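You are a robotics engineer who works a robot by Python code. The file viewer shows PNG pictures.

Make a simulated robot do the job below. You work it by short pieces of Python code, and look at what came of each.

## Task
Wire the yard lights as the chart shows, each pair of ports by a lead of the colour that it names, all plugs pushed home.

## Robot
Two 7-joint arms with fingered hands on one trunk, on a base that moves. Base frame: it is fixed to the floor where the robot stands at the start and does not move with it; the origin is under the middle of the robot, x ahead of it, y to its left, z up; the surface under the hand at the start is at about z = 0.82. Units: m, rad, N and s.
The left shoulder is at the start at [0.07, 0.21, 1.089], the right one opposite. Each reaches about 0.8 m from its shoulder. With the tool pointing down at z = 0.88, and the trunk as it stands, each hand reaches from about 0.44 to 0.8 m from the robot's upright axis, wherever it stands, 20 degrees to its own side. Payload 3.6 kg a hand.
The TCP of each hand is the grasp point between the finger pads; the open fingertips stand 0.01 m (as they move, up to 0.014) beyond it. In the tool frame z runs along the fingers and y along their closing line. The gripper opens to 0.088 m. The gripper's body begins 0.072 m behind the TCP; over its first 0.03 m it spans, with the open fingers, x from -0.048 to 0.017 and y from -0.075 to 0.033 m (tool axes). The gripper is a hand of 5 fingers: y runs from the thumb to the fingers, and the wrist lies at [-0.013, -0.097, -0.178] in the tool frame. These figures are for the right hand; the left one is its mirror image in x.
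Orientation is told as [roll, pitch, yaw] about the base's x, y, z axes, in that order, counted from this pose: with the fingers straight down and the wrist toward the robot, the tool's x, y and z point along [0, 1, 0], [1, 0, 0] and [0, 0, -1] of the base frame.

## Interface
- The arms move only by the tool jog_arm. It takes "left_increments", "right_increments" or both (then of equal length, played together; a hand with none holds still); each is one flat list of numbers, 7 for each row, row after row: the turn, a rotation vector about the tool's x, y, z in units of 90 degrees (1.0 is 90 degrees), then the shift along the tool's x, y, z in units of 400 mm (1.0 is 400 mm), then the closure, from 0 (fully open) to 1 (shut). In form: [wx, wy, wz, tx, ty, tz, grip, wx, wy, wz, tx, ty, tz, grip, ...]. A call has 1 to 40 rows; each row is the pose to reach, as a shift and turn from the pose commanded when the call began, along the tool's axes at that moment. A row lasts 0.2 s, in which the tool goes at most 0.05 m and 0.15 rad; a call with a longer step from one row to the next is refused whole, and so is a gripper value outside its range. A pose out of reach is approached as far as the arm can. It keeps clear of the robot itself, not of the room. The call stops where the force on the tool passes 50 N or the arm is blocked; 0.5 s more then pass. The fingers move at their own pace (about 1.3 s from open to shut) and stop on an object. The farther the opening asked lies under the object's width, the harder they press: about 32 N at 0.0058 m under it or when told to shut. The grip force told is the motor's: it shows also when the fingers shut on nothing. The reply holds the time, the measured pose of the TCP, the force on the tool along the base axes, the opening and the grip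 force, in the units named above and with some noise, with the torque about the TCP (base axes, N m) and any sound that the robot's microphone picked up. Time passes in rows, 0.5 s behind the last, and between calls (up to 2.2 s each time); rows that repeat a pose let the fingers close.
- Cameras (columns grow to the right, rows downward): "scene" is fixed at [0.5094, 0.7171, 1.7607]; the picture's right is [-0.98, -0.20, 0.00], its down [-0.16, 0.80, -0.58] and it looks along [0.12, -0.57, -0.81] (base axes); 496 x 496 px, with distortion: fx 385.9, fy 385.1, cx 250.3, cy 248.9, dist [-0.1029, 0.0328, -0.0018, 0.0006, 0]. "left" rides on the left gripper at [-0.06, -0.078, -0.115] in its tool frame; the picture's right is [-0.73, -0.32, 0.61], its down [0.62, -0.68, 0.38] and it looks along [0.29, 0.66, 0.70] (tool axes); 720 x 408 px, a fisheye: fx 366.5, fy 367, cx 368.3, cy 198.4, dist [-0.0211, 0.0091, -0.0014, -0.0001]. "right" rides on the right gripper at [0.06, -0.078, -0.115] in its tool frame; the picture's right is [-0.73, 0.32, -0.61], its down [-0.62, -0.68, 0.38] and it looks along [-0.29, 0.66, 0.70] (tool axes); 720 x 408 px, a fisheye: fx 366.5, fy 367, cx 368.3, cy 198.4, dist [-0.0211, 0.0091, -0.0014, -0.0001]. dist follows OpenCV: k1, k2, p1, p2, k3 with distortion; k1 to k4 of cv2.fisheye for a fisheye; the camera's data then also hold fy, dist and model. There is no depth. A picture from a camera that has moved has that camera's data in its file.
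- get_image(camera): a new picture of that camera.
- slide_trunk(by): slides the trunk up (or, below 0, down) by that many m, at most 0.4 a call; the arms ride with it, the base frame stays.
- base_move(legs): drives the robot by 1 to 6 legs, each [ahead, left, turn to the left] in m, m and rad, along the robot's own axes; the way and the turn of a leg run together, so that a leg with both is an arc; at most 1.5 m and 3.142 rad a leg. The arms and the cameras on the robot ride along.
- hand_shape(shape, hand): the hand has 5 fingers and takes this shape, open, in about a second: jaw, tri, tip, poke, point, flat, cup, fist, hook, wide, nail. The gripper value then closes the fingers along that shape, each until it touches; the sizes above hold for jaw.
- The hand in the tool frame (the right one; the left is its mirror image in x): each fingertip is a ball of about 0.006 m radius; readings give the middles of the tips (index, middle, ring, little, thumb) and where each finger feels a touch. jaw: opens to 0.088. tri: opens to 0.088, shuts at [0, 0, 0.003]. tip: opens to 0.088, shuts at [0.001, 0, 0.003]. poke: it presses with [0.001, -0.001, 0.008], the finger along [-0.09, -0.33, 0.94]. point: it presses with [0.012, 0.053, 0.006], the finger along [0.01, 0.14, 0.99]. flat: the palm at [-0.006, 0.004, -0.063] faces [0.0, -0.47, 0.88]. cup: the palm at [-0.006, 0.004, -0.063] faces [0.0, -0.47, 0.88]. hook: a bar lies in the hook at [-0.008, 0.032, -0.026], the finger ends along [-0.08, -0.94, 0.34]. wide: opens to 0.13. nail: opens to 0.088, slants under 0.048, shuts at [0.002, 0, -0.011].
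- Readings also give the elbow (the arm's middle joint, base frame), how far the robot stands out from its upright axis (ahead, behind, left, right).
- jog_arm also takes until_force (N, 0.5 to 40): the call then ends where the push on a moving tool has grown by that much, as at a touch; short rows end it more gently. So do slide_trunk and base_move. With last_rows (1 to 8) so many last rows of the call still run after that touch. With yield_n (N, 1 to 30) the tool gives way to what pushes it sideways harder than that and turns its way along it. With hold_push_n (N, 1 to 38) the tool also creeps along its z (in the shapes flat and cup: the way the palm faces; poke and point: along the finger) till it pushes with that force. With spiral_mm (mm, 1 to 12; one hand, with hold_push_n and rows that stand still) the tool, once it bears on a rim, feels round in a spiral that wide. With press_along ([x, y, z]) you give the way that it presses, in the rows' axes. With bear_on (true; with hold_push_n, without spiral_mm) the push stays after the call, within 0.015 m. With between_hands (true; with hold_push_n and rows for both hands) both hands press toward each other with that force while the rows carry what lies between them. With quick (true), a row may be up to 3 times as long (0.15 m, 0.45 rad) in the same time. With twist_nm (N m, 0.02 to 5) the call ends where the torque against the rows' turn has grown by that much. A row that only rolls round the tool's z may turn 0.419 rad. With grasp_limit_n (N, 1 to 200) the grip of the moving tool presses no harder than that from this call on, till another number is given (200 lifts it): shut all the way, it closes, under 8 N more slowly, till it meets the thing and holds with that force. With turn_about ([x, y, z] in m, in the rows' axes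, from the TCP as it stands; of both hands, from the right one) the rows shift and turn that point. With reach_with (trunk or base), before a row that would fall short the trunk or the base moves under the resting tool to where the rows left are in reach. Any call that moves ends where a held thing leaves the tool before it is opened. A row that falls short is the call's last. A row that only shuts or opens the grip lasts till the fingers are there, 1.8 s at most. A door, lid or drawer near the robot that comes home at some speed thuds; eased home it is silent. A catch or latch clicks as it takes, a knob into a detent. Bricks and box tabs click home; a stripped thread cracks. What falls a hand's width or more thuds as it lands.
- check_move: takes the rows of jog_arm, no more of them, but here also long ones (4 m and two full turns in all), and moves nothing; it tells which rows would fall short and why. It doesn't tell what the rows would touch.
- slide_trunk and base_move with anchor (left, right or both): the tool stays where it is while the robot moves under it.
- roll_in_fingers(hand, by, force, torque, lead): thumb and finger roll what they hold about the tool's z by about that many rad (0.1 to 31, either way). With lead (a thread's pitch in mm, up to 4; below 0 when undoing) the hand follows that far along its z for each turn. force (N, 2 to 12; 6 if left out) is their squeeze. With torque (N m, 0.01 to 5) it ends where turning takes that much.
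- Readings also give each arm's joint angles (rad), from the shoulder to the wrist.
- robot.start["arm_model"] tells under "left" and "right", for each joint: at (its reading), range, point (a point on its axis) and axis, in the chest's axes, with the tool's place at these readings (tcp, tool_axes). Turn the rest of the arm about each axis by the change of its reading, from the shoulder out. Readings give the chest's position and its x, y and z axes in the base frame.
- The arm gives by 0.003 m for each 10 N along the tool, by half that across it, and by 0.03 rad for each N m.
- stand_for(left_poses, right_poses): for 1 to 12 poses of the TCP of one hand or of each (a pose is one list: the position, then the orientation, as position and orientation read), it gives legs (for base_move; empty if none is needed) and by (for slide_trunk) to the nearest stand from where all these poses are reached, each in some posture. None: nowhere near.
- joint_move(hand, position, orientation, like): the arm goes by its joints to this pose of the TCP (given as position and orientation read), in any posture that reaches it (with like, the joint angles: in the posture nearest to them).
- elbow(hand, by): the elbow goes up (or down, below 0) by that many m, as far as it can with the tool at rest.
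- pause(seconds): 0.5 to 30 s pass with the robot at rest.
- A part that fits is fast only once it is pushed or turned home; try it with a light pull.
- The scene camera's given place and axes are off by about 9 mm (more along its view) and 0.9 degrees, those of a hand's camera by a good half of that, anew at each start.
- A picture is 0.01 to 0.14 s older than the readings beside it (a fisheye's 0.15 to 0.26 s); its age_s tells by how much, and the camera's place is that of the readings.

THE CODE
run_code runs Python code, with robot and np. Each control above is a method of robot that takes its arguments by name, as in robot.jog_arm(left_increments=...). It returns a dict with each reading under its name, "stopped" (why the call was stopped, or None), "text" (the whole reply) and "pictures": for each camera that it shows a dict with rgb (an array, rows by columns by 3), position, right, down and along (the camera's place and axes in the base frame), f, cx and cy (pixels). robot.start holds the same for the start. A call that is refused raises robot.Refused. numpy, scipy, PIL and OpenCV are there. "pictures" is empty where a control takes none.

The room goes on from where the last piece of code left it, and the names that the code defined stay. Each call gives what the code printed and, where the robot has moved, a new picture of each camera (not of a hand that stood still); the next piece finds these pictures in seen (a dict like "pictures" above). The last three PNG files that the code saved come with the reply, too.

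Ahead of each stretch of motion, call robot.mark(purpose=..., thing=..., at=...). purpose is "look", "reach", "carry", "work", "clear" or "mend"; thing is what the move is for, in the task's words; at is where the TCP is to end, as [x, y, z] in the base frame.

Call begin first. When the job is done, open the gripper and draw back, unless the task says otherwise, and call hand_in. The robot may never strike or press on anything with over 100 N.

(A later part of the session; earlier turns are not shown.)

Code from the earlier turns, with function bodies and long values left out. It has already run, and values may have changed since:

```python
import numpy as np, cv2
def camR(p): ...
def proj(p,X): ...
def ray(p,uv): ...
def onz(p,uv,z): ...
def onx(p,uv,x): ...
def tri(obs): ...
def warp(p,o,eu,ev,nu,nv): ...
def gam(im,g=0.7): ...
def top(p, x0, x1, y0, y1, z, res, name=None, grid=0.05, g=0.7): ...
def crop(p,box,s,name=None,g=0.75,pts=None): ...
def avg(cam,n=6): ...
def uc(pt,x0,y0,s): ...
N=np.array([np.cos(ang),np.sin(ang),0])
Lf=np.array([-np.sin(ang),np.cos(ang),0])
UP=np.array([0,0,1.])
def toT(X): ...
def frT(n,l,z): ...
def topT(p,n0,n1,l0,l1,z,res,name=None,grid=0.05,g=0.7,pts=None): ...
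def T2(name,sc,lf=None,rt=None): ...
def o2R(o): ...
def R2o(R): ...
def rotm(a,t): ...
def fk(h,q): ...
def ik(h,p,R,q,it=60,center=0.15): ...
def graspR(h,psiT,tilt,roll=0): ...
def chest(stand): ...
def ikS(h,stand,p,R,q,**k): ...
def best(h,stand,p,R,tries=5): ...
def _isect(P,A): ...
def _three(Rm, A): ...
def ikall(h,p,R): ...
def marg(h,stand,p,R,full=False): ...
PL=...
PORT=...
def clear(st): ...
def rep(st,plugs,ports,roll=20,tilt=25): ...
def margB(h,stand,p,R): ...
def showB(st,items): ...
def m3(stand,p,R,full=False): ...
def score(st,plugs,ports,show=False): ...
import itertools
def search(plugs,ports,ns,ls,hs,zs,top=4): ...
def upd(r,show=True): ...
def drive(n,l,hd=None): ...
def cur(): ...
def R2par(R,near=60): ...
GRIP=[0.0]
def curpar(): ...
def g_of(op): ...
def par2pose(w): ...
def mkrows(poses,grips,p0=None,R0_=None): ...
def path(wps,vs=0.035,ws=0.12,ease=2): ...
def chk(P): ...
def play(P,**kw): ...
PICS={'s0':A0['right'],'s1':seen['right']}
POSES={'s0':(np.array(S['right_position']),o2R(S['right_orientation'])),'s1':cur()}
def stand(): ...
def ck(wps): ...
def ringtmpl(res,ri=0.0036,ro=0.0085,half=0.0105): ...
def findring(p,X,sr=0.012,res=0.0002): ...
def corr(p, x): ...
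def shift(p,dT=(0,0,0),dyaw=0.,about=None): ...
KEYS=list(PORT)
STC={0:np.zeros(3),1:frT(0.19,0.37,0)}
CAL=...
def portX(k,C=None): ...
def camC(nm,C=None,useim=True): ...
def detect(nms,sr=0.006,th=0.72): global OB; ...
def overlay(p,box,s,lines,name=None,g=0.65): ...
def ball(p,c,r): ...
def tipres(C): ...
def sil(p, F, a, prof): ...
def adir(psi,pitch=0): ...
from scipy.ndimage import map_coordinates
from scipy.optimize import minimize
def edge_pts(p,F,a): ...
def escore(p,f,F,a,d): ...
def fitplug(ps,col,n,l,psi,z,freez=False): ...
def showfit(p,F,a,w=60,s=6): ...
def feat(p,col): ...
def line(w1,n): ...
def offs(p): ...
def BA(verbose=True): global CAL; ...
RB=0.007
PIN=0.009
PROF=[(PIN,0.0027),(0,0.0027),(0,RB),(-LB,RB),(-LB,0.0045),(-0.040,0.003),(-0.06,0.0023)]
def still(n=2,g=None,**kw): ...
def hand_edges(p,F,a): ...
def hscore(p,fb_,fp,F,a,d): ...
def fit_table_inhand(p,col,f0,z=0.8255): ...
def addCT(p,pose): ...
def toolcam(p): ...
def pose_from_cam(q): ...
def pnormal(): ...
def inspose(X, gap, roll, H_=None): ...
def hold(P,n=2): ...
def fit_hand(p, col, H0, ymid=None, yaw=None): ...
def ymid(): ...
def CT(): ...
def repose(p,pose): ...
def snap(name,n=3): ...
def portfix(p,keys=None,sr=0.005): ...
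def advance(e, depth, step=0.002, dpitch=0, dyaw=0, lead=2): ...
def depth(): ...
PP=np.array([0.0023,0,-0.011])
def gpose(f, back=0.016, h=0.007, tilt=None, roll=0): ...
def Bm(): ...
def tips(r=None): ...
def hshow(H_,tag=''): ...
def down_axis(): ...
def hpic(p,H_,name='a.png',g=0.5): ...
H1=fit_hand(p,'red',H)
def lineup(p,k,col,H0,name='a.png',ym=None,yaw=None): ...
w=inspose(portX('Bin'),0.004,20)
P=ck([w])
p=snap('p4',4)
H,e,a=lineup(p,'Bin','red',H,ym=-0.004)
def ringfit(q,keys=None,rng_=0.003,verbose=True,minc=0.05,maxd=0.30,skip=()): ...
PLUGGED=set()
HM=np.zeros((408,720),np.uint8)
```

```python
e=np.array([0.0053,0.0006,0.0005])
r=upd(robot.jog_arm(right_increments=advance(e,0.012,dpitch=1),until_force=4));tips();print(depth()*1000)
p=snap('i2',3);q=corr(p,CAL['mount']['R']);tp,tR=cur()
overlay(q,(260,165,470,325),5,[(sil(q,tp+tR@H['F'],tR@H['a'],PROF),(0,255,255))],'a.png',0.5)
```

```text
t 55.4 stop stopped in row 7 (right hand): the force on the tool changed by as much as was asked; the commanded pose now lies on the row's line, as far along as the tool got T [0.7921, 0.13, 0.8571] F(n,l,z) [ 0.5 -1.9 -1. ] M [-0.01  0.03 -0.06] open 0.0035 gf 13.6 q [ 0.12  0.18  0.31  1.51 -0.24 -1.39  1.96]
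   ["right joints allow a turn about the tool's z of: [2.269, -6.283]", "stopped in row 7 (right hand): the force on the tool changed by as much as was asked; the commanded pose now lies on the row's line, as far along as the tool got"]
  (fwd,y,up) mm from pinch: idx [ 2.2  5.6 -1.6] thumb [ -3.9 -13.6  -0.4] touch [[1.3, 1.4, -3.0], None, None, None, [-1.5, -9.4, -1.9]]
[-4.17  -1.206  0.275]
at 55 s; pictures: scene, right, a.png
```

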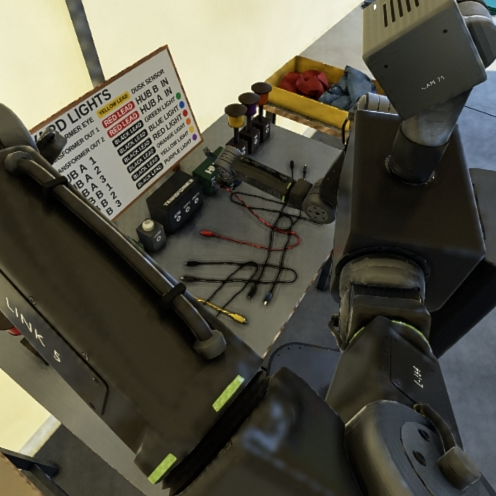

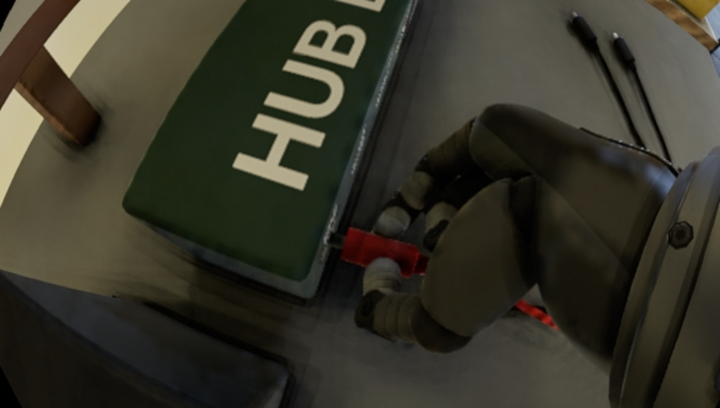

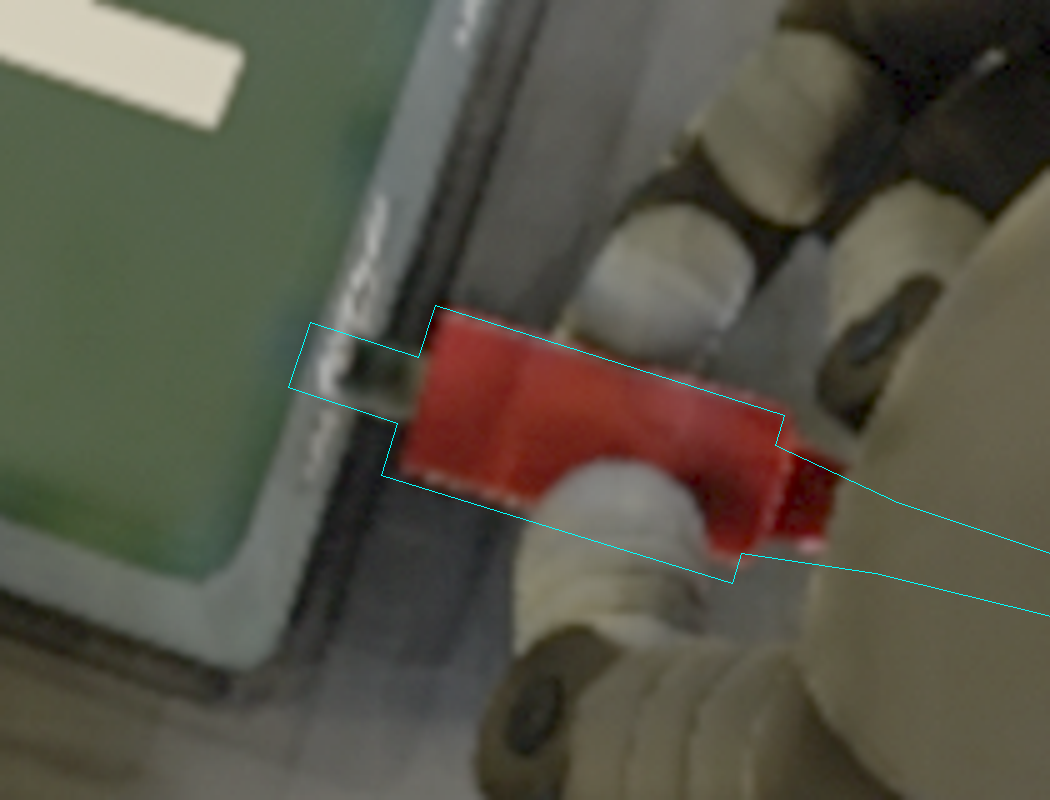

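```python
e=np.array([0.0,-0.001,0.0])
r=upd(robot.jog_arm(right_increments=advance(e,0.010,step=0.0015),until_force=8));tips();print(depth()*1000)
p=snap('i3',3);q=corr(p,CAL['mount']['R']);tp,tR=cur()
overlay(q,(260,165,470,325),5,[(sil(q,tp+tR@H['F'],tR@H['a'],PROF),(0,255,255))],'a.png',0.5)
```

```text
t 57.3 stop stopped in row 6 (right hand): the force on the tool changed by as much as was asked; the commanded pose now lies on the row's line, as far along as the tool got T [0.7941, 0.1296, 0.8576] F(n,l,z) [-3.5 -1.7 -0.5] M [-0.02 -0.03 -0.05] open 0.0025 gf 14.8 q [ 0.13  0.19  0.31  1.49 -0.24 -1.38  1.95]
   ["right joints allow a turn about the tool's z of: [2.269, -6.283]", "stopped in row 6 (right hand): the force on the tool changed by as much as was asked; the commanded pose now lies on the row's line, as far along as the tool got"]
  (fwd,y,up) mm from pinch: idx [ 2.2  5.6 -1.6] thumb [ -4.5 -12.6  -1.1] touch [[2.1, 1.8, -4.0], None, None, None, [-2.8, -9.0, -2.5]]
[-6.135 -0.858 -0.259]
at 57 s; pictures: scene, a.png
```

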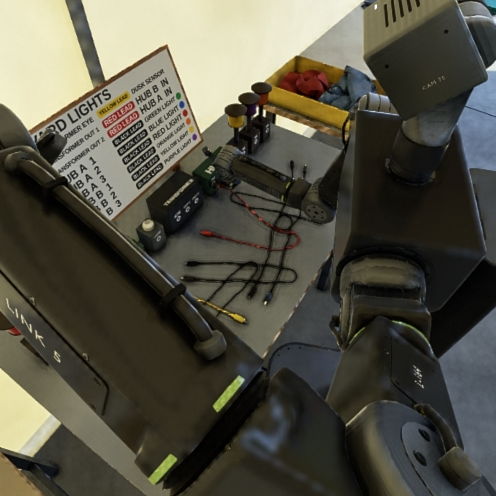

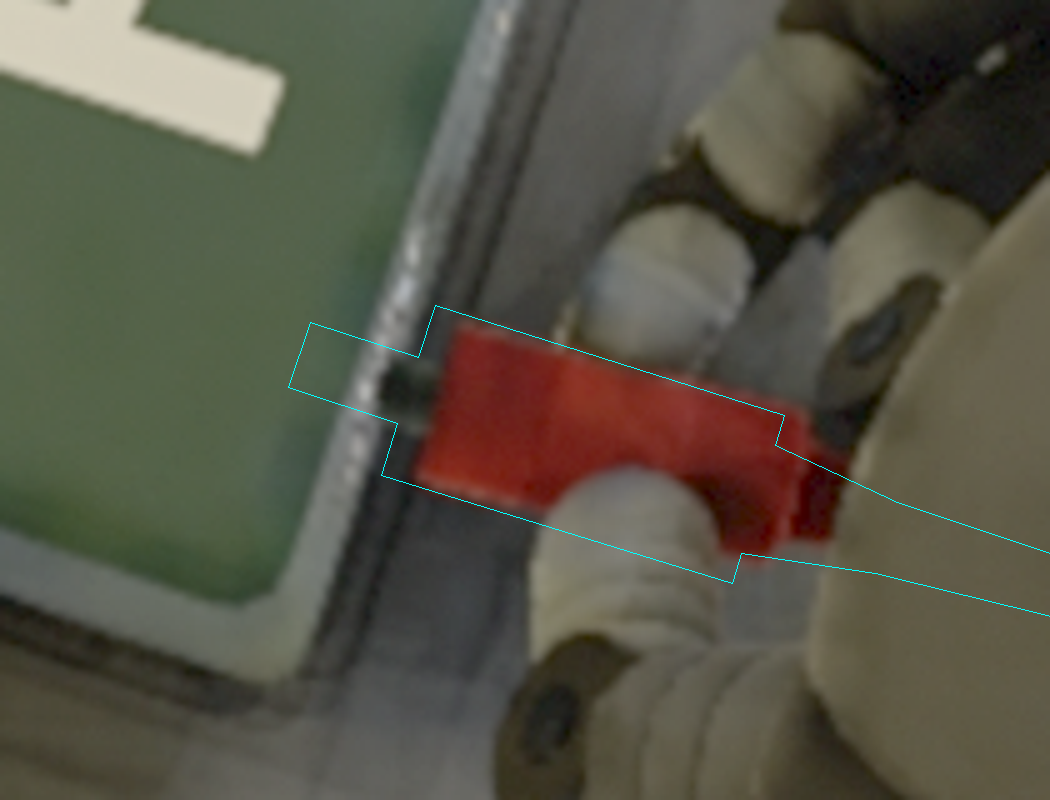

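```python
e=np.array([0.0,-0.001,-0.0003])
r=upd(robot.jog_arm(right_increments=advance(e,0.011,step=0.0015),until_force=9.5));tips();print(depth()*1000)
p=snap('i4',3);q=corr(p,CAL['mount']['R']);tp,tR=cur()
overlay(q,(260,165,470,325),5,[(sil(q,tp+tR@H['F'],tR@H['a'],PROF),(0,255,255))],'a.png',0.5)
```

```text
t 59.2 stop stopped in row 7 (right hand): the force on the tool changed by as much as was asked; the commanded pose now lies on the row's line, as far along as the tool got T [0.797, 0.1273, 0.857] F(n,l,z) [-6.  -1.4 -1.1] M [ 0.03 -0.06 -0.01] open 0.0024 gf 15.2 q [ 0.14  0.19  0.31  1.48 -0.24 -1.38  1.95]
   ["right joints allow a turn about the tool's z of: [2.269, -6.283]", "stopped in row 7 (right hand): the force on the tool changed by as much as was asked; the commanded pose now lies on the row's line, as far along as the tool got"]
  (fwd,y,up) mm from pinch: idx [ 2.2  5.6 -1.6] thumb [ -4.7 -13.4  -1.6] touch [[1.9, 1.9, -4.5], None, None, None, [-3.2, -8.6, -2.4]]
[-9.078  1.459  0.4  ]
at 59 s; pictures: scene, a.png
```

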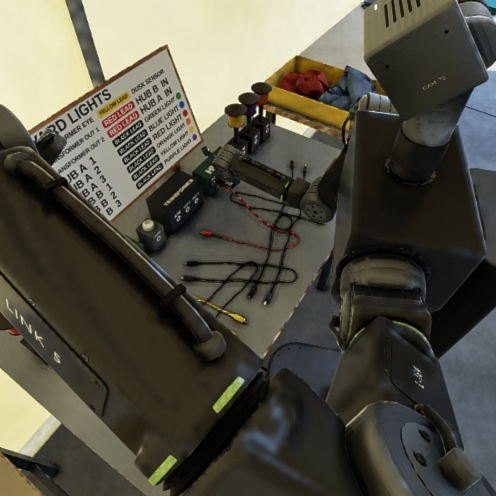

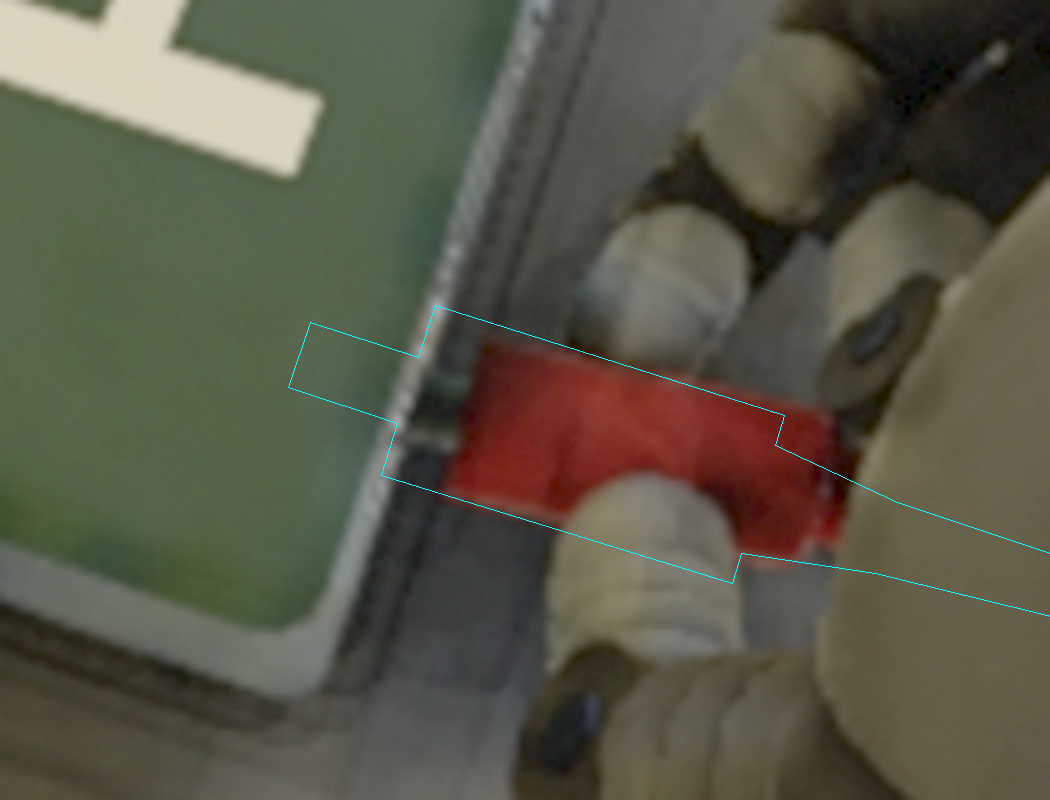

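```python
e=np.array([0.0,0.0032,-0.0005])
r=upd(robot.jog_arm(right_increments=advance(e,0.007,step=0.001,lead=3),until_force=7,grasp_limit_n=11));tips();print(depth()*1000)
p=snap('i5',3);q=corr(p,CAL['mount']['R']);tp,tR=cur()
def portpic(p,k,name='a.png',box=(280,175,460,315),s=6):
    q=corr(p,CAL['mount']['R']);X=portX(k);return overlay(q,box,s,[(sil(q,X,pnormal(),PROF),(255,0,255))],name,0.5)
portpic(p,'Bin')
```

```text
t 60.9 stop stopped in row 6 (right hand): the force on the tool changed by as much as was asked; the commanded pose now lies on the row's line, as far along as the tool got T [0.7985, 0.1301, 0.8576] F(n,l,z) [-4.6 -2.  -0.8] M [ 0.02 -0.02 -0.03] open 0.0035 gf 10.9 q [ 0.14  0.19  0.31  1.48 -0.25 -1.38  1.95]
   ["right joints allow a turn about the tool's z of: [2.269, -6.283]", "stopped in row 6 (right hand): the force on the tool changed by as much as was asked; the commanded pose now lies on the row's line, as far along as the tool got"]
  (fwd,y,up) mm from pinch: idx [ 1.1  4.8 -1.3] thumb [ -2.8 -14.   -0.3] touch [[1.2, 1.7, -3.0], None, None, None, [-2.6, -10.7, -2.5]]
[-10.566  -1.362  -0.2  ]
at 61 s; pictures: scene, a.png
```

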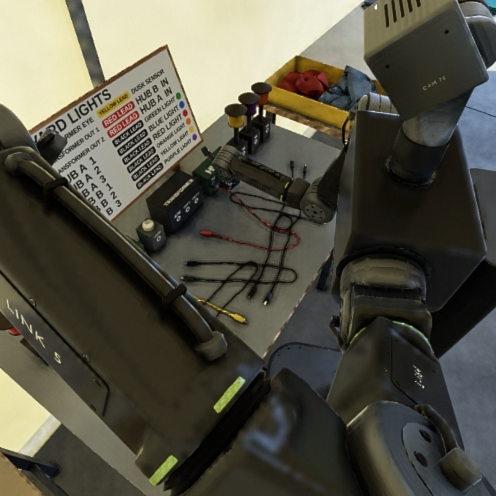

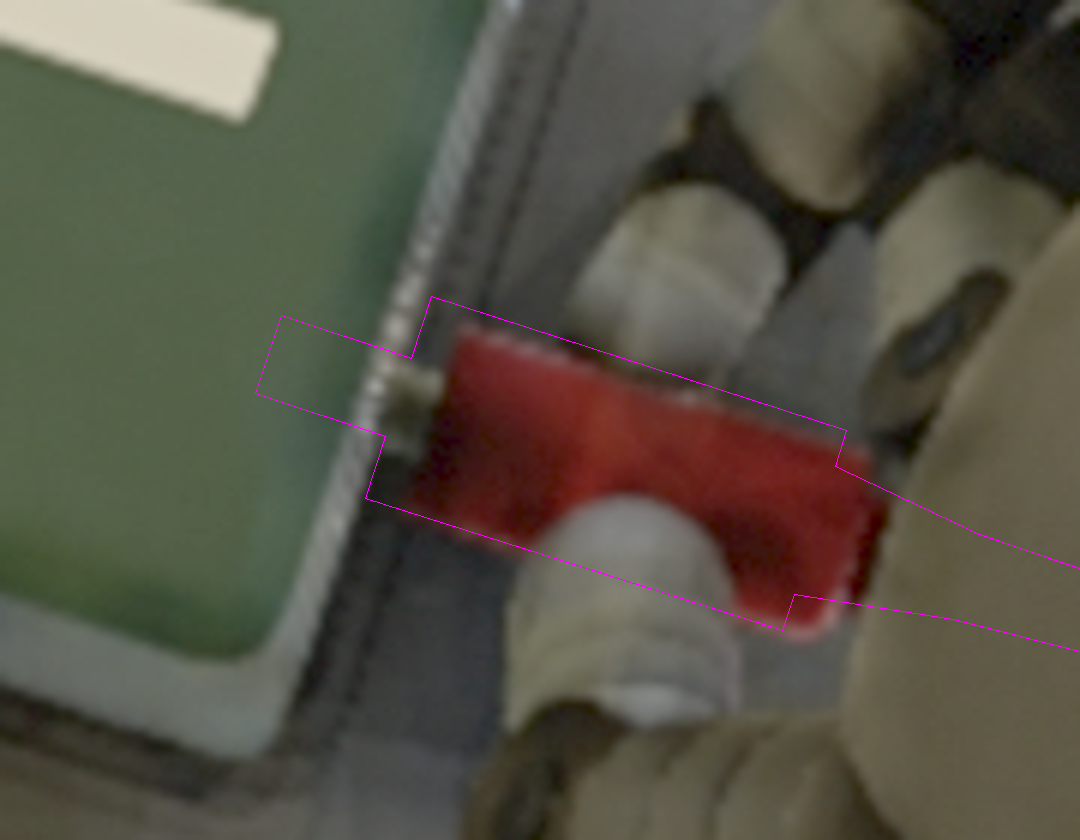

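```python
def rel(moves,**kw):
    # rows as (dn,dl,dz,grip) from the present commanded pose
    p0,R0_=cur();nn=pnormal();ll=np.cross(UP,nn)
    r=upd(robot.jog_arm(right_increments=mkrows([(p0+m[0]*nn+m[1]*ll+m[2]*UP,R0_) for m in moves],[m[3] for m in moves]),**kw));GRIP[0]=moves[-1][3];return r
g24=g_of(0.025)
r=rel([(-0.002,0,0,1.0),(-0.002,0,0,g24),(-0.002,0,0,g24),(-0.010,0.001,0,g24),(-0.020,0.001,0,g24),(-0.025,0.001,0,g24),(-0.025,0.001,0,g24),(-0.025,0.001,0,g24)]);tips()
p=snap('i6',3);portpic(p,'Bin',box=(240,150,460,330),s=5)
```

```text
t 63.3 stop None T [0.7738, 0.1326, 0.8569] F(n,l,z) [ 0.2  0.3 -0.5] M [-0.01  0.03 -0.02] open 0.0247 gf 0.2 q [ 0.07  0.16  0.32  1.58 -0.25 -1.4   1.95]
   ["right joints allow a turn about the tool's z of: [2.269, -6.283]"]
  (fwd,y,up) mm from pinch: idx [ 0.  18.  -0.2] thumb [ -1.2 -19.1  -0.6] touch None
at 63 s; pictures: scene, right, a.png
```

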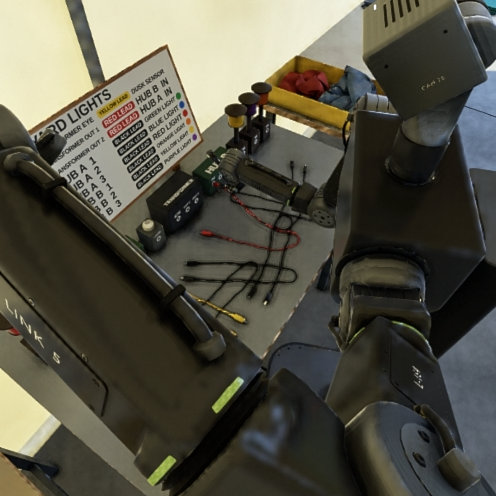

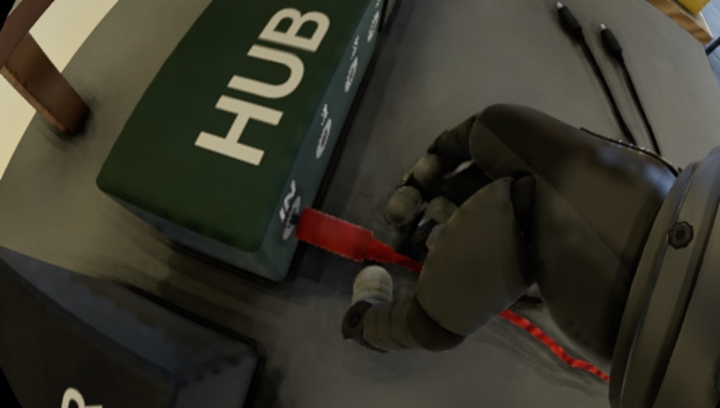

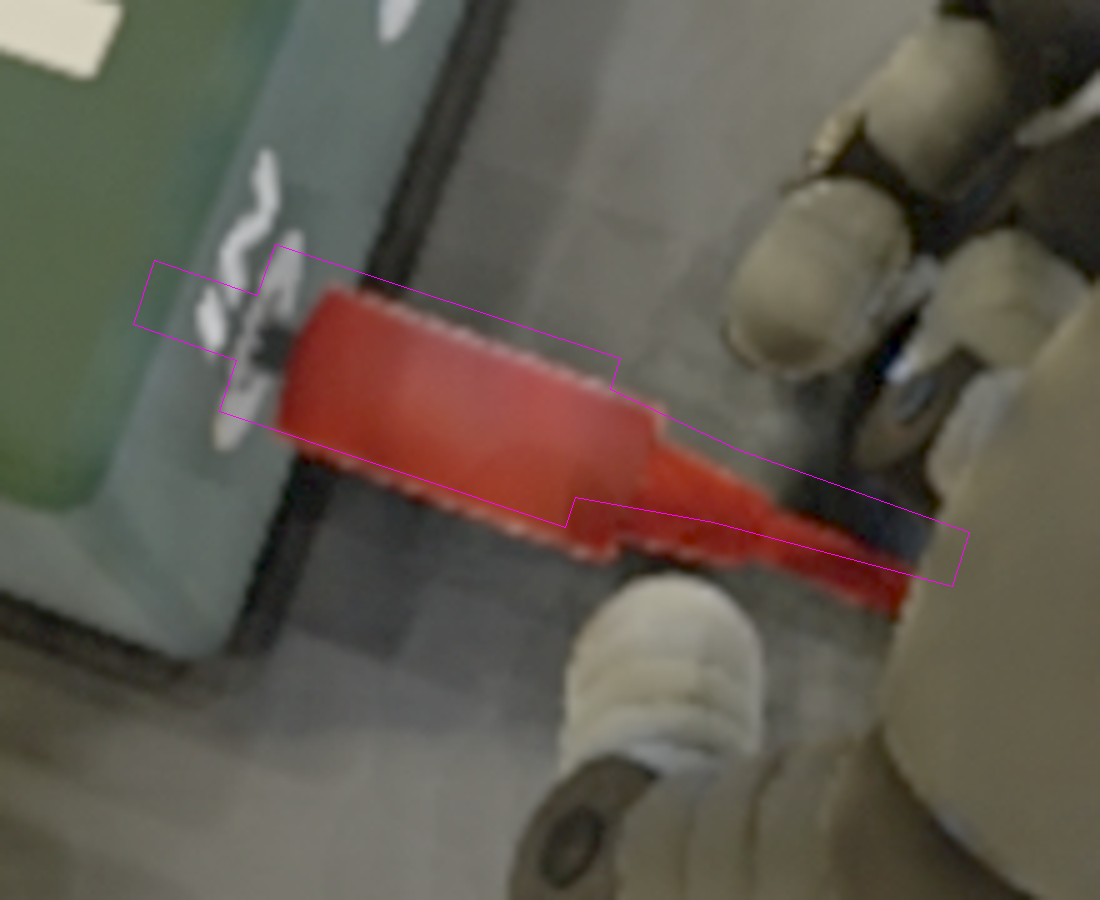

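```python
def seat(p,k,col,name='a.png',s=6,free=True):
    q,ks,x=ringfit(corr(p,CAL['mount']['R']),skip=(k,));X=portX(k);nn=pnormal();ll=np.cross(UP,nn);f_=feat(q,col)
    v=X-q['position'];b=np.cross(nn,v);b/=np.linalg.norm(b)
    def mk(x):
        a=nn+b*x[2]*0.05;a/=np.linalg.norm(a);return X-nn*x[0]*1e-3+b*x[1]*1e-3,a
    def c(x,d): return -escore(q,f_,*mk(x),d)
    x=np.array([2.,0,0])
    for d in (0.003,0.0012):
        so=minimize(c,x,args=(d,),method='Nelder-Mead',options=dict(initial_simplex=np.vstack([x,x+np.eye(3)]),xatol=0.02,fatol=1e-5));x=so.x
    print('  seat',k,'gap %.1f mm, off %.1f mm, angle %.1f deg, score %.2f'%(x[0],x[1],np.degrees(x[2]*0.05),-so.fun))
    u,v_=proj(q,X-0.015*nn)[0];t=np.linspace(0,2*np.pi,40)[:,None]
    overlay(q,(u-85,v_-60,u+85,v_+60),s,[(sil(q,*mk(x),PROF[1:5]),(0,255,255)),(X+0.0096*(np.cos(t)*ll+np.sin(t)*UP),(255,0,255))],name,0.5)
    tp,tR=pose_from_cam(q);print('  pinch - port (n,l,z) mm',(toT(tp+tR@PP-X)*1000).round(1))
    return x,toT(tp+tR@PP-X)
x,d=seat(PICS['i6'],'Bin','red')
```

```text
ringfit shift (n,l,z) mm [ 1.6 -0.7  0.2] {'B1': 0.95, 'B2': 0.95, 'B3': 0.96}
  seat Bin gap 3.6 mm, off 0.2 mm, angle -2.6 deg, score 0.46
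  pinch - port (n,l,z) mm [-37.8  -1.6   1.6]
at 63 s; pictures: a.png
```

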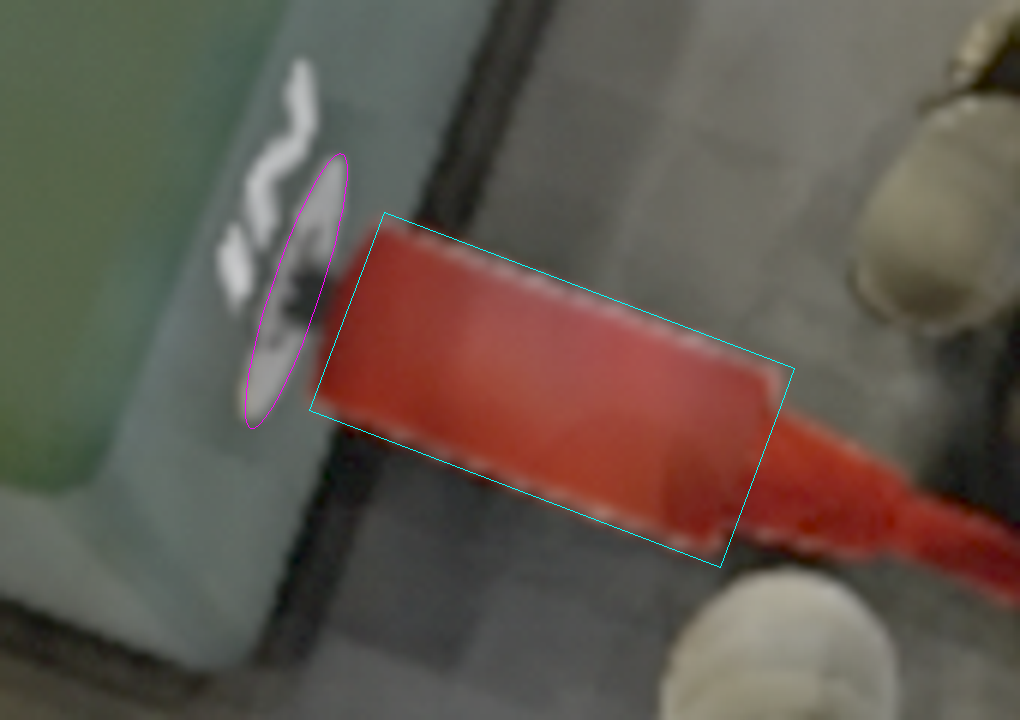

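```python
r=rel([(0,0,-0.0005,1.0)]*2,grasp_limit_n=11);tips()
r=rel([(0.0015*i,0,0,1.0) for i in range(1,11)],until_force=18);tips()
p=snap('i7',3);x,d=seat(p,'Bin','red')
```

```text
t 65.3 stop None T [0.7733, 0.1325, 0.8571] F(n,l,z) [-2.7 -0.3  0. ] M [ 0.04 -0.01 -0.02] open 0.0011 gf 5.1 q [ 0.07  0.16  0.32  1.58 -0.25 -1.4   1.95]
   ["right joints allow a turn about the tool's z of: [2.269, -6.283]"]
  (fwd,y,up) mm from pinch: idx [ 1.2  4.5 -1. ] thumb [ -0.5 -10.6   0.1] touch [[4.0, 1.0, -2.9], None, None, None, [3.8, -7.1, -3.4]]
t 67.9 stop stopped in row 10 (right hand): the force on the tool changed by as much as was asked; the commanded pose now lies on the row's line, as far along as the tool got T [0.7793, 0.1322, 0.8568] F(n,l,z) [-7.4 -1.7  1.8] M [-0.01 -0.07  0.03] open 0.0029 gf 10.8 q [ 0.09  0.16  0.32  1.55 -0.26 -1.39  1.95]
   ["right joints allow a turn about the tool's z of: [2.269, -6.283]", 'heard: snap', "stopped in row 10 (right hand): the force on the tool changed by as much as was asked; the commanded pose now lies on the row's line, as far along as the tool got"]
  (fwd,y,up) mm from pinch: idx [0.9 5.3 0.5] thumb [-1.3 -9.6  0.1] touch [[2.1, 1.1, -4.8], None, None, None, [4.3, -5.7, -2.8]]
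  ringfit shift (n,l,z) mm [ 0.1 -0.8  0.1] {'B1': 0.94, 'B2': 0.93, 'B3': 0.94}
  seat Bin gap -0.1 mm, off 0.1 mm, angle -1.8 deg, score 0.31
  pinch - port (n,l,z) mm [-33.7  -2.2   1.4]
at 68 s; pictures: scene, right, a.png
```

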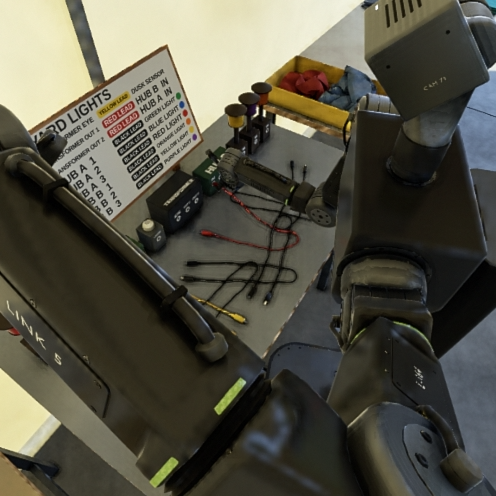

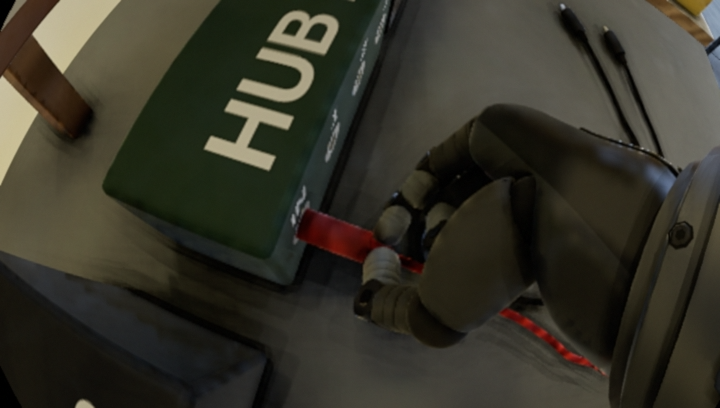

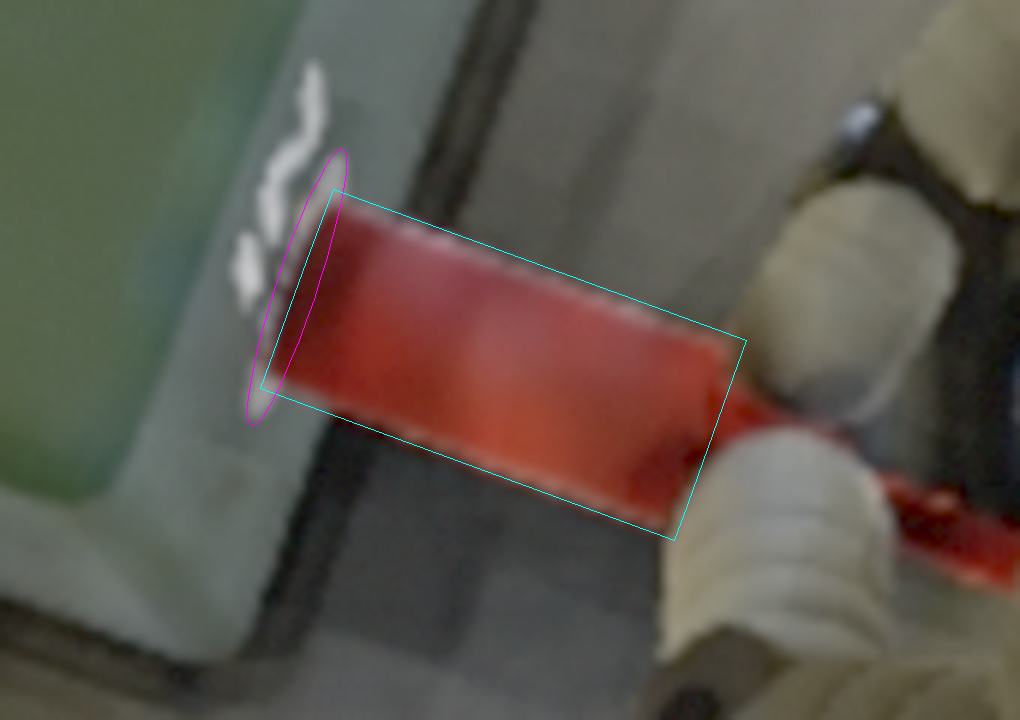

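```python
r=rel([(-0.003,0,0,1.0),(-0.0055,0,0,1.0),(-0.0065,0,0,1.0),(-0.0065,0,0,1.0),(-0.0065,0,0,1.0)]);tips()
robot.mark(purpose='clear',thing='red lead plug in HUB B IN',at=(cur()[0]+0.03*UP).tolist())
r=rel([(0,0,0,g24),(0,0,0,g24),(-0.002,0.002,0.012,g24),(-0.008,0.01,0.028,g24),(-0.008,0.01,0.028,g24),(-0.008,0.01,0.028,g24)])
p=snap('c1',3);x,d=seat(p,'Bin','red');PLUGGED.add('Bin')
t=toolcam(PICS['m2'])
for nm,uv,xx in [('thumb IP',(353,326),0.011),('thumb tip',(372,290),0.004),('idx DIP',(410,186),0.008),('idx PIP',(448,158),0.010),('mid DIP',(423,231),0.0)]:
    X=onx(t,uv,xx)[0];X[0]=0.002 if nm!='mid DIP' else -0.008;print(nm,(Bm()@(X-PP)*1000).round(1))
def m3(stand,p,R,full=False):
    c,C=chest(stand);r=ikall('right',C.T@(p-c),C.T@R)
    if r is None: return (-1,None) if full else -1
    Q,mg,E=r;Q=Q[3];mg=mg[3].copy();mg[:,3]=np.minimum(mg[:,3],(Q[:,3]-0.4))
    m=mg.min(1);ok=(Q[:,1]>0.16)&(E[:,2]+c[2]>0.97)&(np.abs(Q[:,2])<1.9)
    m=np.where(ok,m,-1);i=m.argmax()
    return (m[i],Q[i]) if full else m[i]
def pinchpose(n,l,z,psi,tilt,roll):
    R=graspR('right',psi,tilt,roll);return frT(n,l,z)-R@PP,R
def score(st,plugs,ports,show=False):
    o={k:min(m3(st,*pinchpose(PL[k][0]-0.009,PL[k][1],z,PL[k][2],30,0)) for z in (0.827,0.88)) for k in plugs}
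    o.update({k:min(m3(st,*pinchpose(n,PORT[k]-0.005,0.866,-7,27,ro)) for n in (0.765,0.80)) for k,ro in ports.items()})
    if show: print(st,'clear %.3f'%clear(st),{k:round(float(v),2) for k,v in o.items()})
    return min(o.values())
RP=['R2a','K4a','K4b','K5a','K5b','K6a','K6b'];RO=dict(o1=20,Bin=20,B1=25,B2=25,B3=25,yellow=10,purple=10,orange=5)
score(tuple(np.round(stand(),3).tolist()),RP,RO,True)
search(RP,RO,[0.1,0.15,0.2,0.25],[0.3,0.35,0.4,0.45],[21,35,50,65],[1.28,1.33,1.38],6)
```

```text
t 69.4 stop None T [0.7755, 0.1309, 0.857] F(n,l,z) [-0.3 -1.8  1.4] M [-0.    0.01 -0.02] open 0.0017 gf 7.7 q [ 0.08  0.16  0.32  1.57 -0.26 -1.4   1.95]
   ["right joints allow a turn about the tool's z of: [2.269, -6.283]"]
  (fwd,y,up) mm from pinch: idx [ 1.7  4.7 -0.7] thumb [-0.9 -9.4  0.1] touch [[0.7, -0.3, -5.2], None, None, None, [3.5, -6.2, -3.7]]
t 71.6 stop None T [0.7654, 0.1424, 0.8841] F(n,l,z) [0.2 0.1 0.3] M [-0.03 -0.    0.01] open 0.0259 gf 0.0 q [ 0.15 -0.07  0.52  1.7  -0.44 -1.41  1.7 ]
   ["right joints allow a turn about the tool's z of: [0.0, -6.283]"]
  ringfit shift (n,l,z) mm [ 0.3  0.5 -0.2] {'o2': 0.9, 'B1': 0.95, 'B2': 0.95, 'B3': 0.96}
  seat Bin gap 0.3 mm, off 0.0 mm, angle -2.4 deg, score 0.42
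  pinch - port (n,l,z) mm [-47.5   9.4  28.4]
thumb IP [ -8.2 -44.3  13.7]
thumb tip [ -3.6 -25.    5.6]
idx DIP [-6.9 20.  11.3]
idx PIP [-18.1  19.6  30.7]
mid DIP [-18.5  -0.3  11.5]
(0.195, 0.374, 21.115, 1.329) clear 0.211 {'R2a': -0.04, 'K4a': 0.34, 'K4b': 0.31, 'K5a': 0.02, 'K5b': 0.1, 'K6a': 0.45, 'K6b': 0.34, 'o1': 0.04, 'Bin': 0.09, 'B1': 0.23, 'B2': 0.29, 'B3': 0.37, 'yellow': 0.35, 'purple': 0.57, 'orange': 0.09}
(0.25, 0.35, 50, 1.38) clear 0.234 {'R2a': 0.02, 'K4a': 0.41, 'K4b': 0.37, 'K5a': 0.45, 'K5b': 0.6, 'K6a': 0.04, 'K6b': 0.05, 'o1': 0.24, 'Bin': 0.53, 'B1': 0.7, 'B2': 0.77, 'B3': 0.86, 'yellow': 0.75, 'purple': 0.63, 'orange': 0.07}
(0.25, 0.4, 21, 1.33) clear 0.166 {'R2a': -0.01, 'K4a': 0.3, 'K4b': 0.3, 'K5a': 0.12, 'K5b': 0.18, 'K6a': 0.24, 'K6b': 0.3, 'o1': 0.05, 'Bin': 0.11, 'B1': 0.23, 'B2': 0.32, 'B3': 0.39, 'yellow': 0.36, 'purple': 0.62, 'orange': 0.37}
(0.25, 0.35, 35, 1.38) clear 0.211 {'R2a': -0.01, 'K4a': 0.51, 'K4b': 0.49, 'K5a': 0.36, 'K5b': 0.47, 'K6a': 0.36, 'K6b': 0.25, 'o1': 0.13, 'Bin': 0.36, 'B1': 0.39, 'B2': 0.38, 'B3': 0.45, 'yellow': 0.42, 'purple': 0.63, 'orange': 0.35}
(0.2, 0.3, 50, 1.38) clear 0.268 {'R2a': -0.03, 'K4a': 0.51, 'K4b': 0.46, 'K5a': 0.41, 'K5b': 0.55, 'K6a': 0.06, 'K6b': 0.04, 'o1': 0.27, 'Bin': 0.45, 'B1': 0.52, 'B2': 0.54, 'B3': 0.66, 'yellow': 0.55, 'purple': 0.64, 'orange': 0.19}
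(0.25, 0.35, 21, 1.38) clear 0.214 {'R2a': -0.04, 'K4a': 0.55, 'K4b': 0.54, 'K5a': 0.1, 'K5b': 0.19, 'K6a': 0.6, 'K6b': 0.49, 'o1': 0.11, 'Bin': 0.14, 'B1': 0.23, 'B2': 0.3, 'B3': 0.37, 'yellow': 0.38, 'purple': 0.55, 'orange': 0.36}
(0.2, 0.3, 35, 1.38) clear 0.278 {'R2a': -0.06, 'K4a': 0.57, 'K4b': 0.55, 'K5a': 0.24, 'K5b': 0.3, 'K6a': 0.55, 'K6b': 0.47, 'o1': 0.16, 'Bin': 0.19, 'B1': 0.25, 'B2': 0.29, 'B3': 0.36, 'yellow': 0.36, 'purple': 0.6, 'orange': 0.34}
at 72 s; pictures: scene, right, a.png
```

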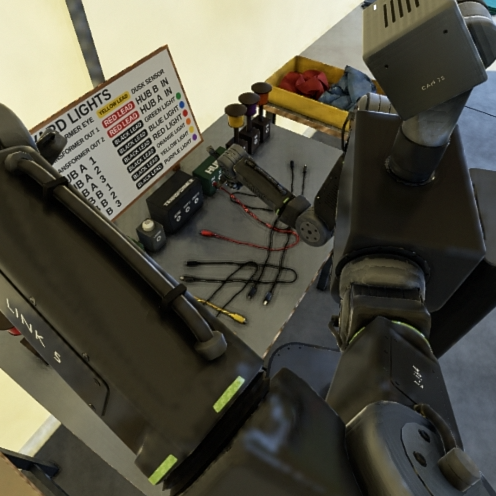

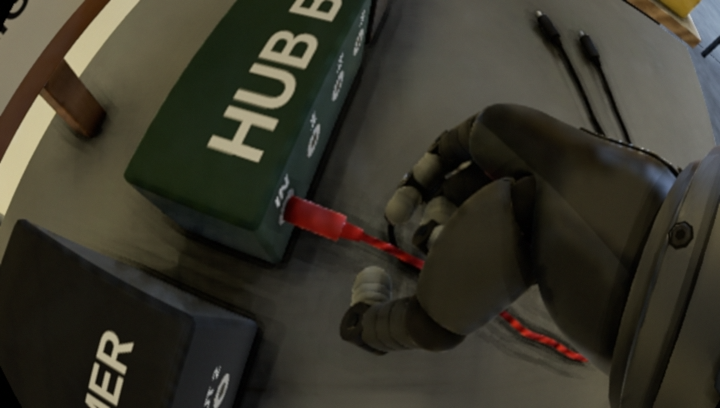

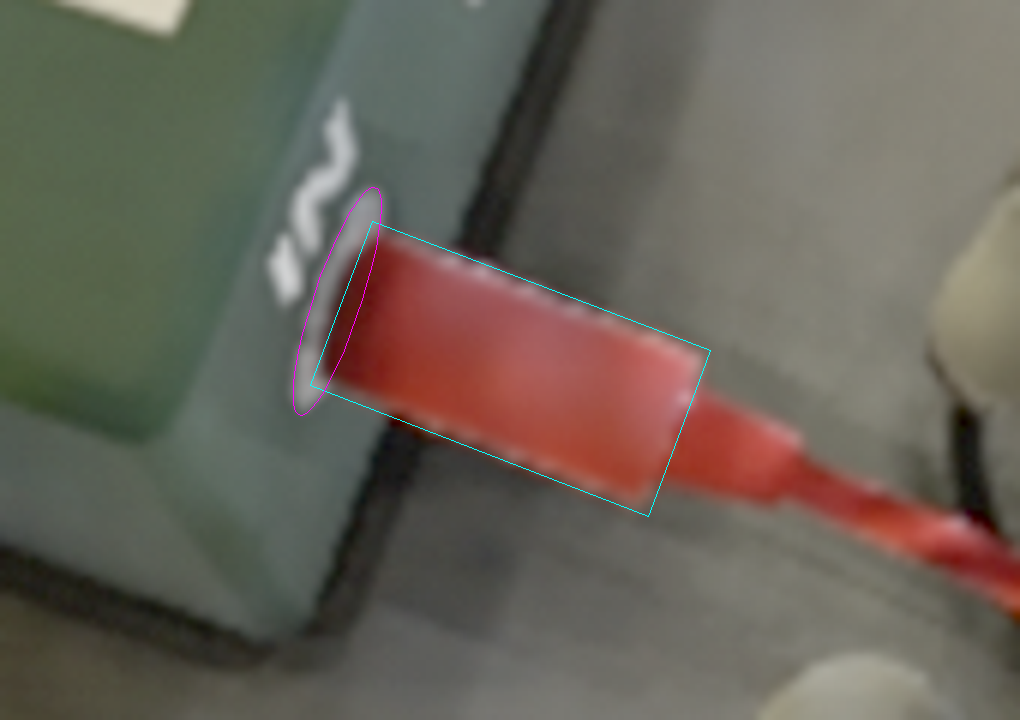

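```python
def m3(stand,p,R,full=False):
    c,C=chest(stand);r=ikall('right',C.T@(p-c),C.T@R)
    if r is None: return (-1,None) if full else -1
    Q,mg,E=r;Q=Q[3];mg=mg[3].copy();mg[:,3]=np.minimum(mg[:,3],(Q[:,3]-0.4))
    m=mg.min(1);ok=(Q[:,1]>0.05)&(E[:,2]+c[2]>0.97)&(np.abs(Q[:,2])<1.9)
    m=np.where(ok,m,-1);i=m.argmax()
    return (m[i],Q[i]) if full else m[i]
search(RP,RO,[0.2,0.24,0.27],[0.34,0.38,0.42],[21,30,38,45],[1.34,1.39],6)
def scene(n=6):
    p,_=avg('scene',n);q=corr(p,CAL['mount']['S']);b=CAL['st'][0];return shift(q,(b[0],b[1],b[3]),b[2],STC[0])
sc_=scene();topT(sc_,0.35,0.85,-0.3,0.6,0.823,0.0006,'a.png')
```

```text
(0.27, 0.38, 30, 1.39) clear 0.173 {'R2a': 0.14, 'K4a': 0.54, 'K4b': 0.51, 'K5a': 0.46, 'K5b': 0.47, 'K6a': 0.44, 'K6b': 0.4, 'o1': 0.13, 'Bin': 0.32, 'B1': 0.35, 'B2': 0.43, 'B3': 0.5, 'yellow': 0.5, 'purple': 0.64, 'orange': 0.18}
(0.27, 0.38, 21, 1.39) clear 0.180 {'R2a': 0.15, 'K4a': 0.56, 'K4b': 0.57, 'K5a': 0.22, 'K5b': 0.28, 'K6a': 0.59, 'K6b': 0.47, 'o1': 0.13, 'Bin': 0.24, 'B1': 0.3, 'B2': 0.38, 'B3': 0.45, 'yellow': 0.49, 'purple': 0.61, 'orange': 0.2}
(0.24, 0.34, 45, 1.39) clear 0.237 {'R2a': 0.07, 'K4a': 0.5, 'K4b': 0.45, 'K5a': 0.44, 'K5b': 0.58, 'K6a': 0.12, 'K6b': 0.11, 'o1': 0.22, 'Bin': 0.47, 'B1': 0.58, 'B2': 0.6, 'B3': 0.74, 'yellow': 0.57, 'purple': 0.63, 'orange': 0.13}
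(0.27, 0.42, 21, 1.34) clear 0.141 {'R2a': 0.11, 'K4a': 0.32, 'K4b': 0.34, 'K5a': 0.46, 'K5b': 0.46, 'K6a': 0.48, 'K6b': 0.37, 'o1': 0.07, 'Bin': 0.15, 'B1': 0.28, 'B2': 0.37, 'B3': 0.45, 'yellow': 0.42, 'purple': 0.66, 'orange': 0.29}
(0.24, 0.34, 30, 1.39) clear 0.222 {'R2a': 0.06, 'K4a': 0.57, 'K4b': 0.56, 'K5a': 0.27, 'K5b': 0.33, 'K6a': 0.58, 'K6b': 0.49, 'o1': 0.14, 'Bin': 0.26, 'B1': 0.29, 'B2': 0.35, 'B3': 0.42, 'yellow': 0.47, 'purple': 0.59, 'orange': 0.29}
(0.24, 0.34, 38, 1.39) clear 0.227 {'R2a': 0.06, 'K4a': 0.55, 'K4b': 0.5, 'K5a': 0.44, 'K5b': 0.51, 'K6a': 0.36, 'K6b': 0.25, 'o1': 0.18, 'Bin': 0.38, 'B1': 0.43, 'B2': 0.43, 'B3': 0.48, 'yellow': 0.48, 'purple': 0.65, 'orange': 0.24}
at 72 s; pictures: a.png
```

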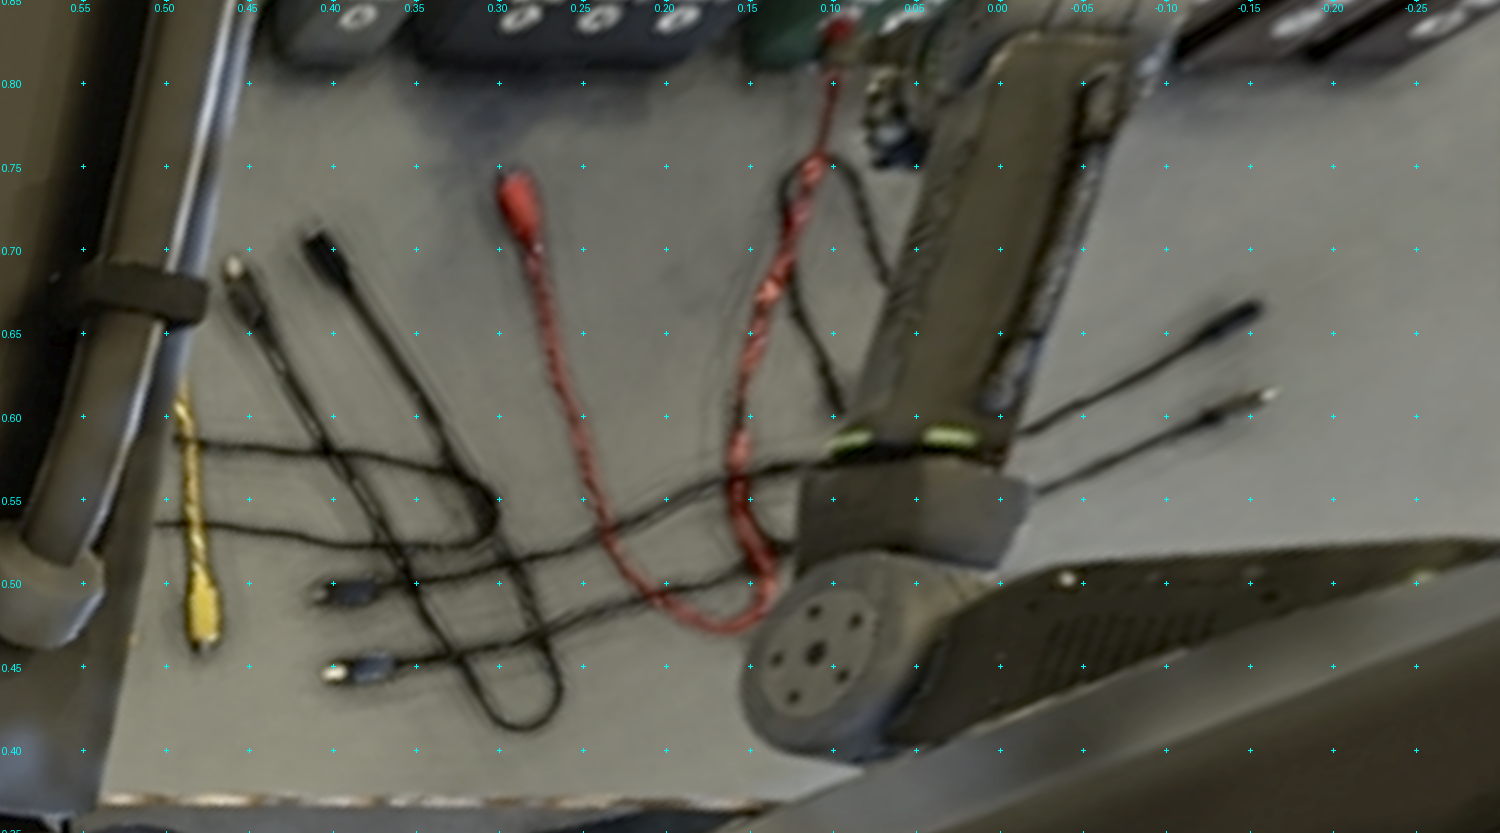

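```python
LB=0.028;PROF=[(PIN,0.0027),(0,0.0027),(0,RB),(-LB,RB),(-LB,0.0045),(-0.040,0.003),(-0.06,0.0023)]
go=g_of(0.026)
def hoverpose(f,h=0.047,roll=0):
    w=gpose(f,back=0.016+0.035,h=h,roll=roll);w[:3]+=toT(0.008*np.cross(UP,adir(f[2])));return w
fR=(0.738,0.292,16)
w=hoverpose(fR,roll=8);print(w)
robot.mark(purpose='reach',thing='second plug of the red lead',at=frT(*gpose(fR)[:3]).tolist())
P=ck([w])
wmid=w.copy();wmid[1]=0.22;wmid[3]=22;wmid[5]=12
P=ck([wmid])
print(m3((0.25,0.37,33,1.385),*par2pose(w),True))
```

```text
[ 0.69   0.288  0.856 16.    30.     8.     0.705]
7 every row is in reach
7 every row is in reach
(np.float64(0.13766799193871848), array([-0.419,  0.103, -0.097,  1.824, -0.648, -1.276,  2.369]))
at 72 s; pictures: scene
```

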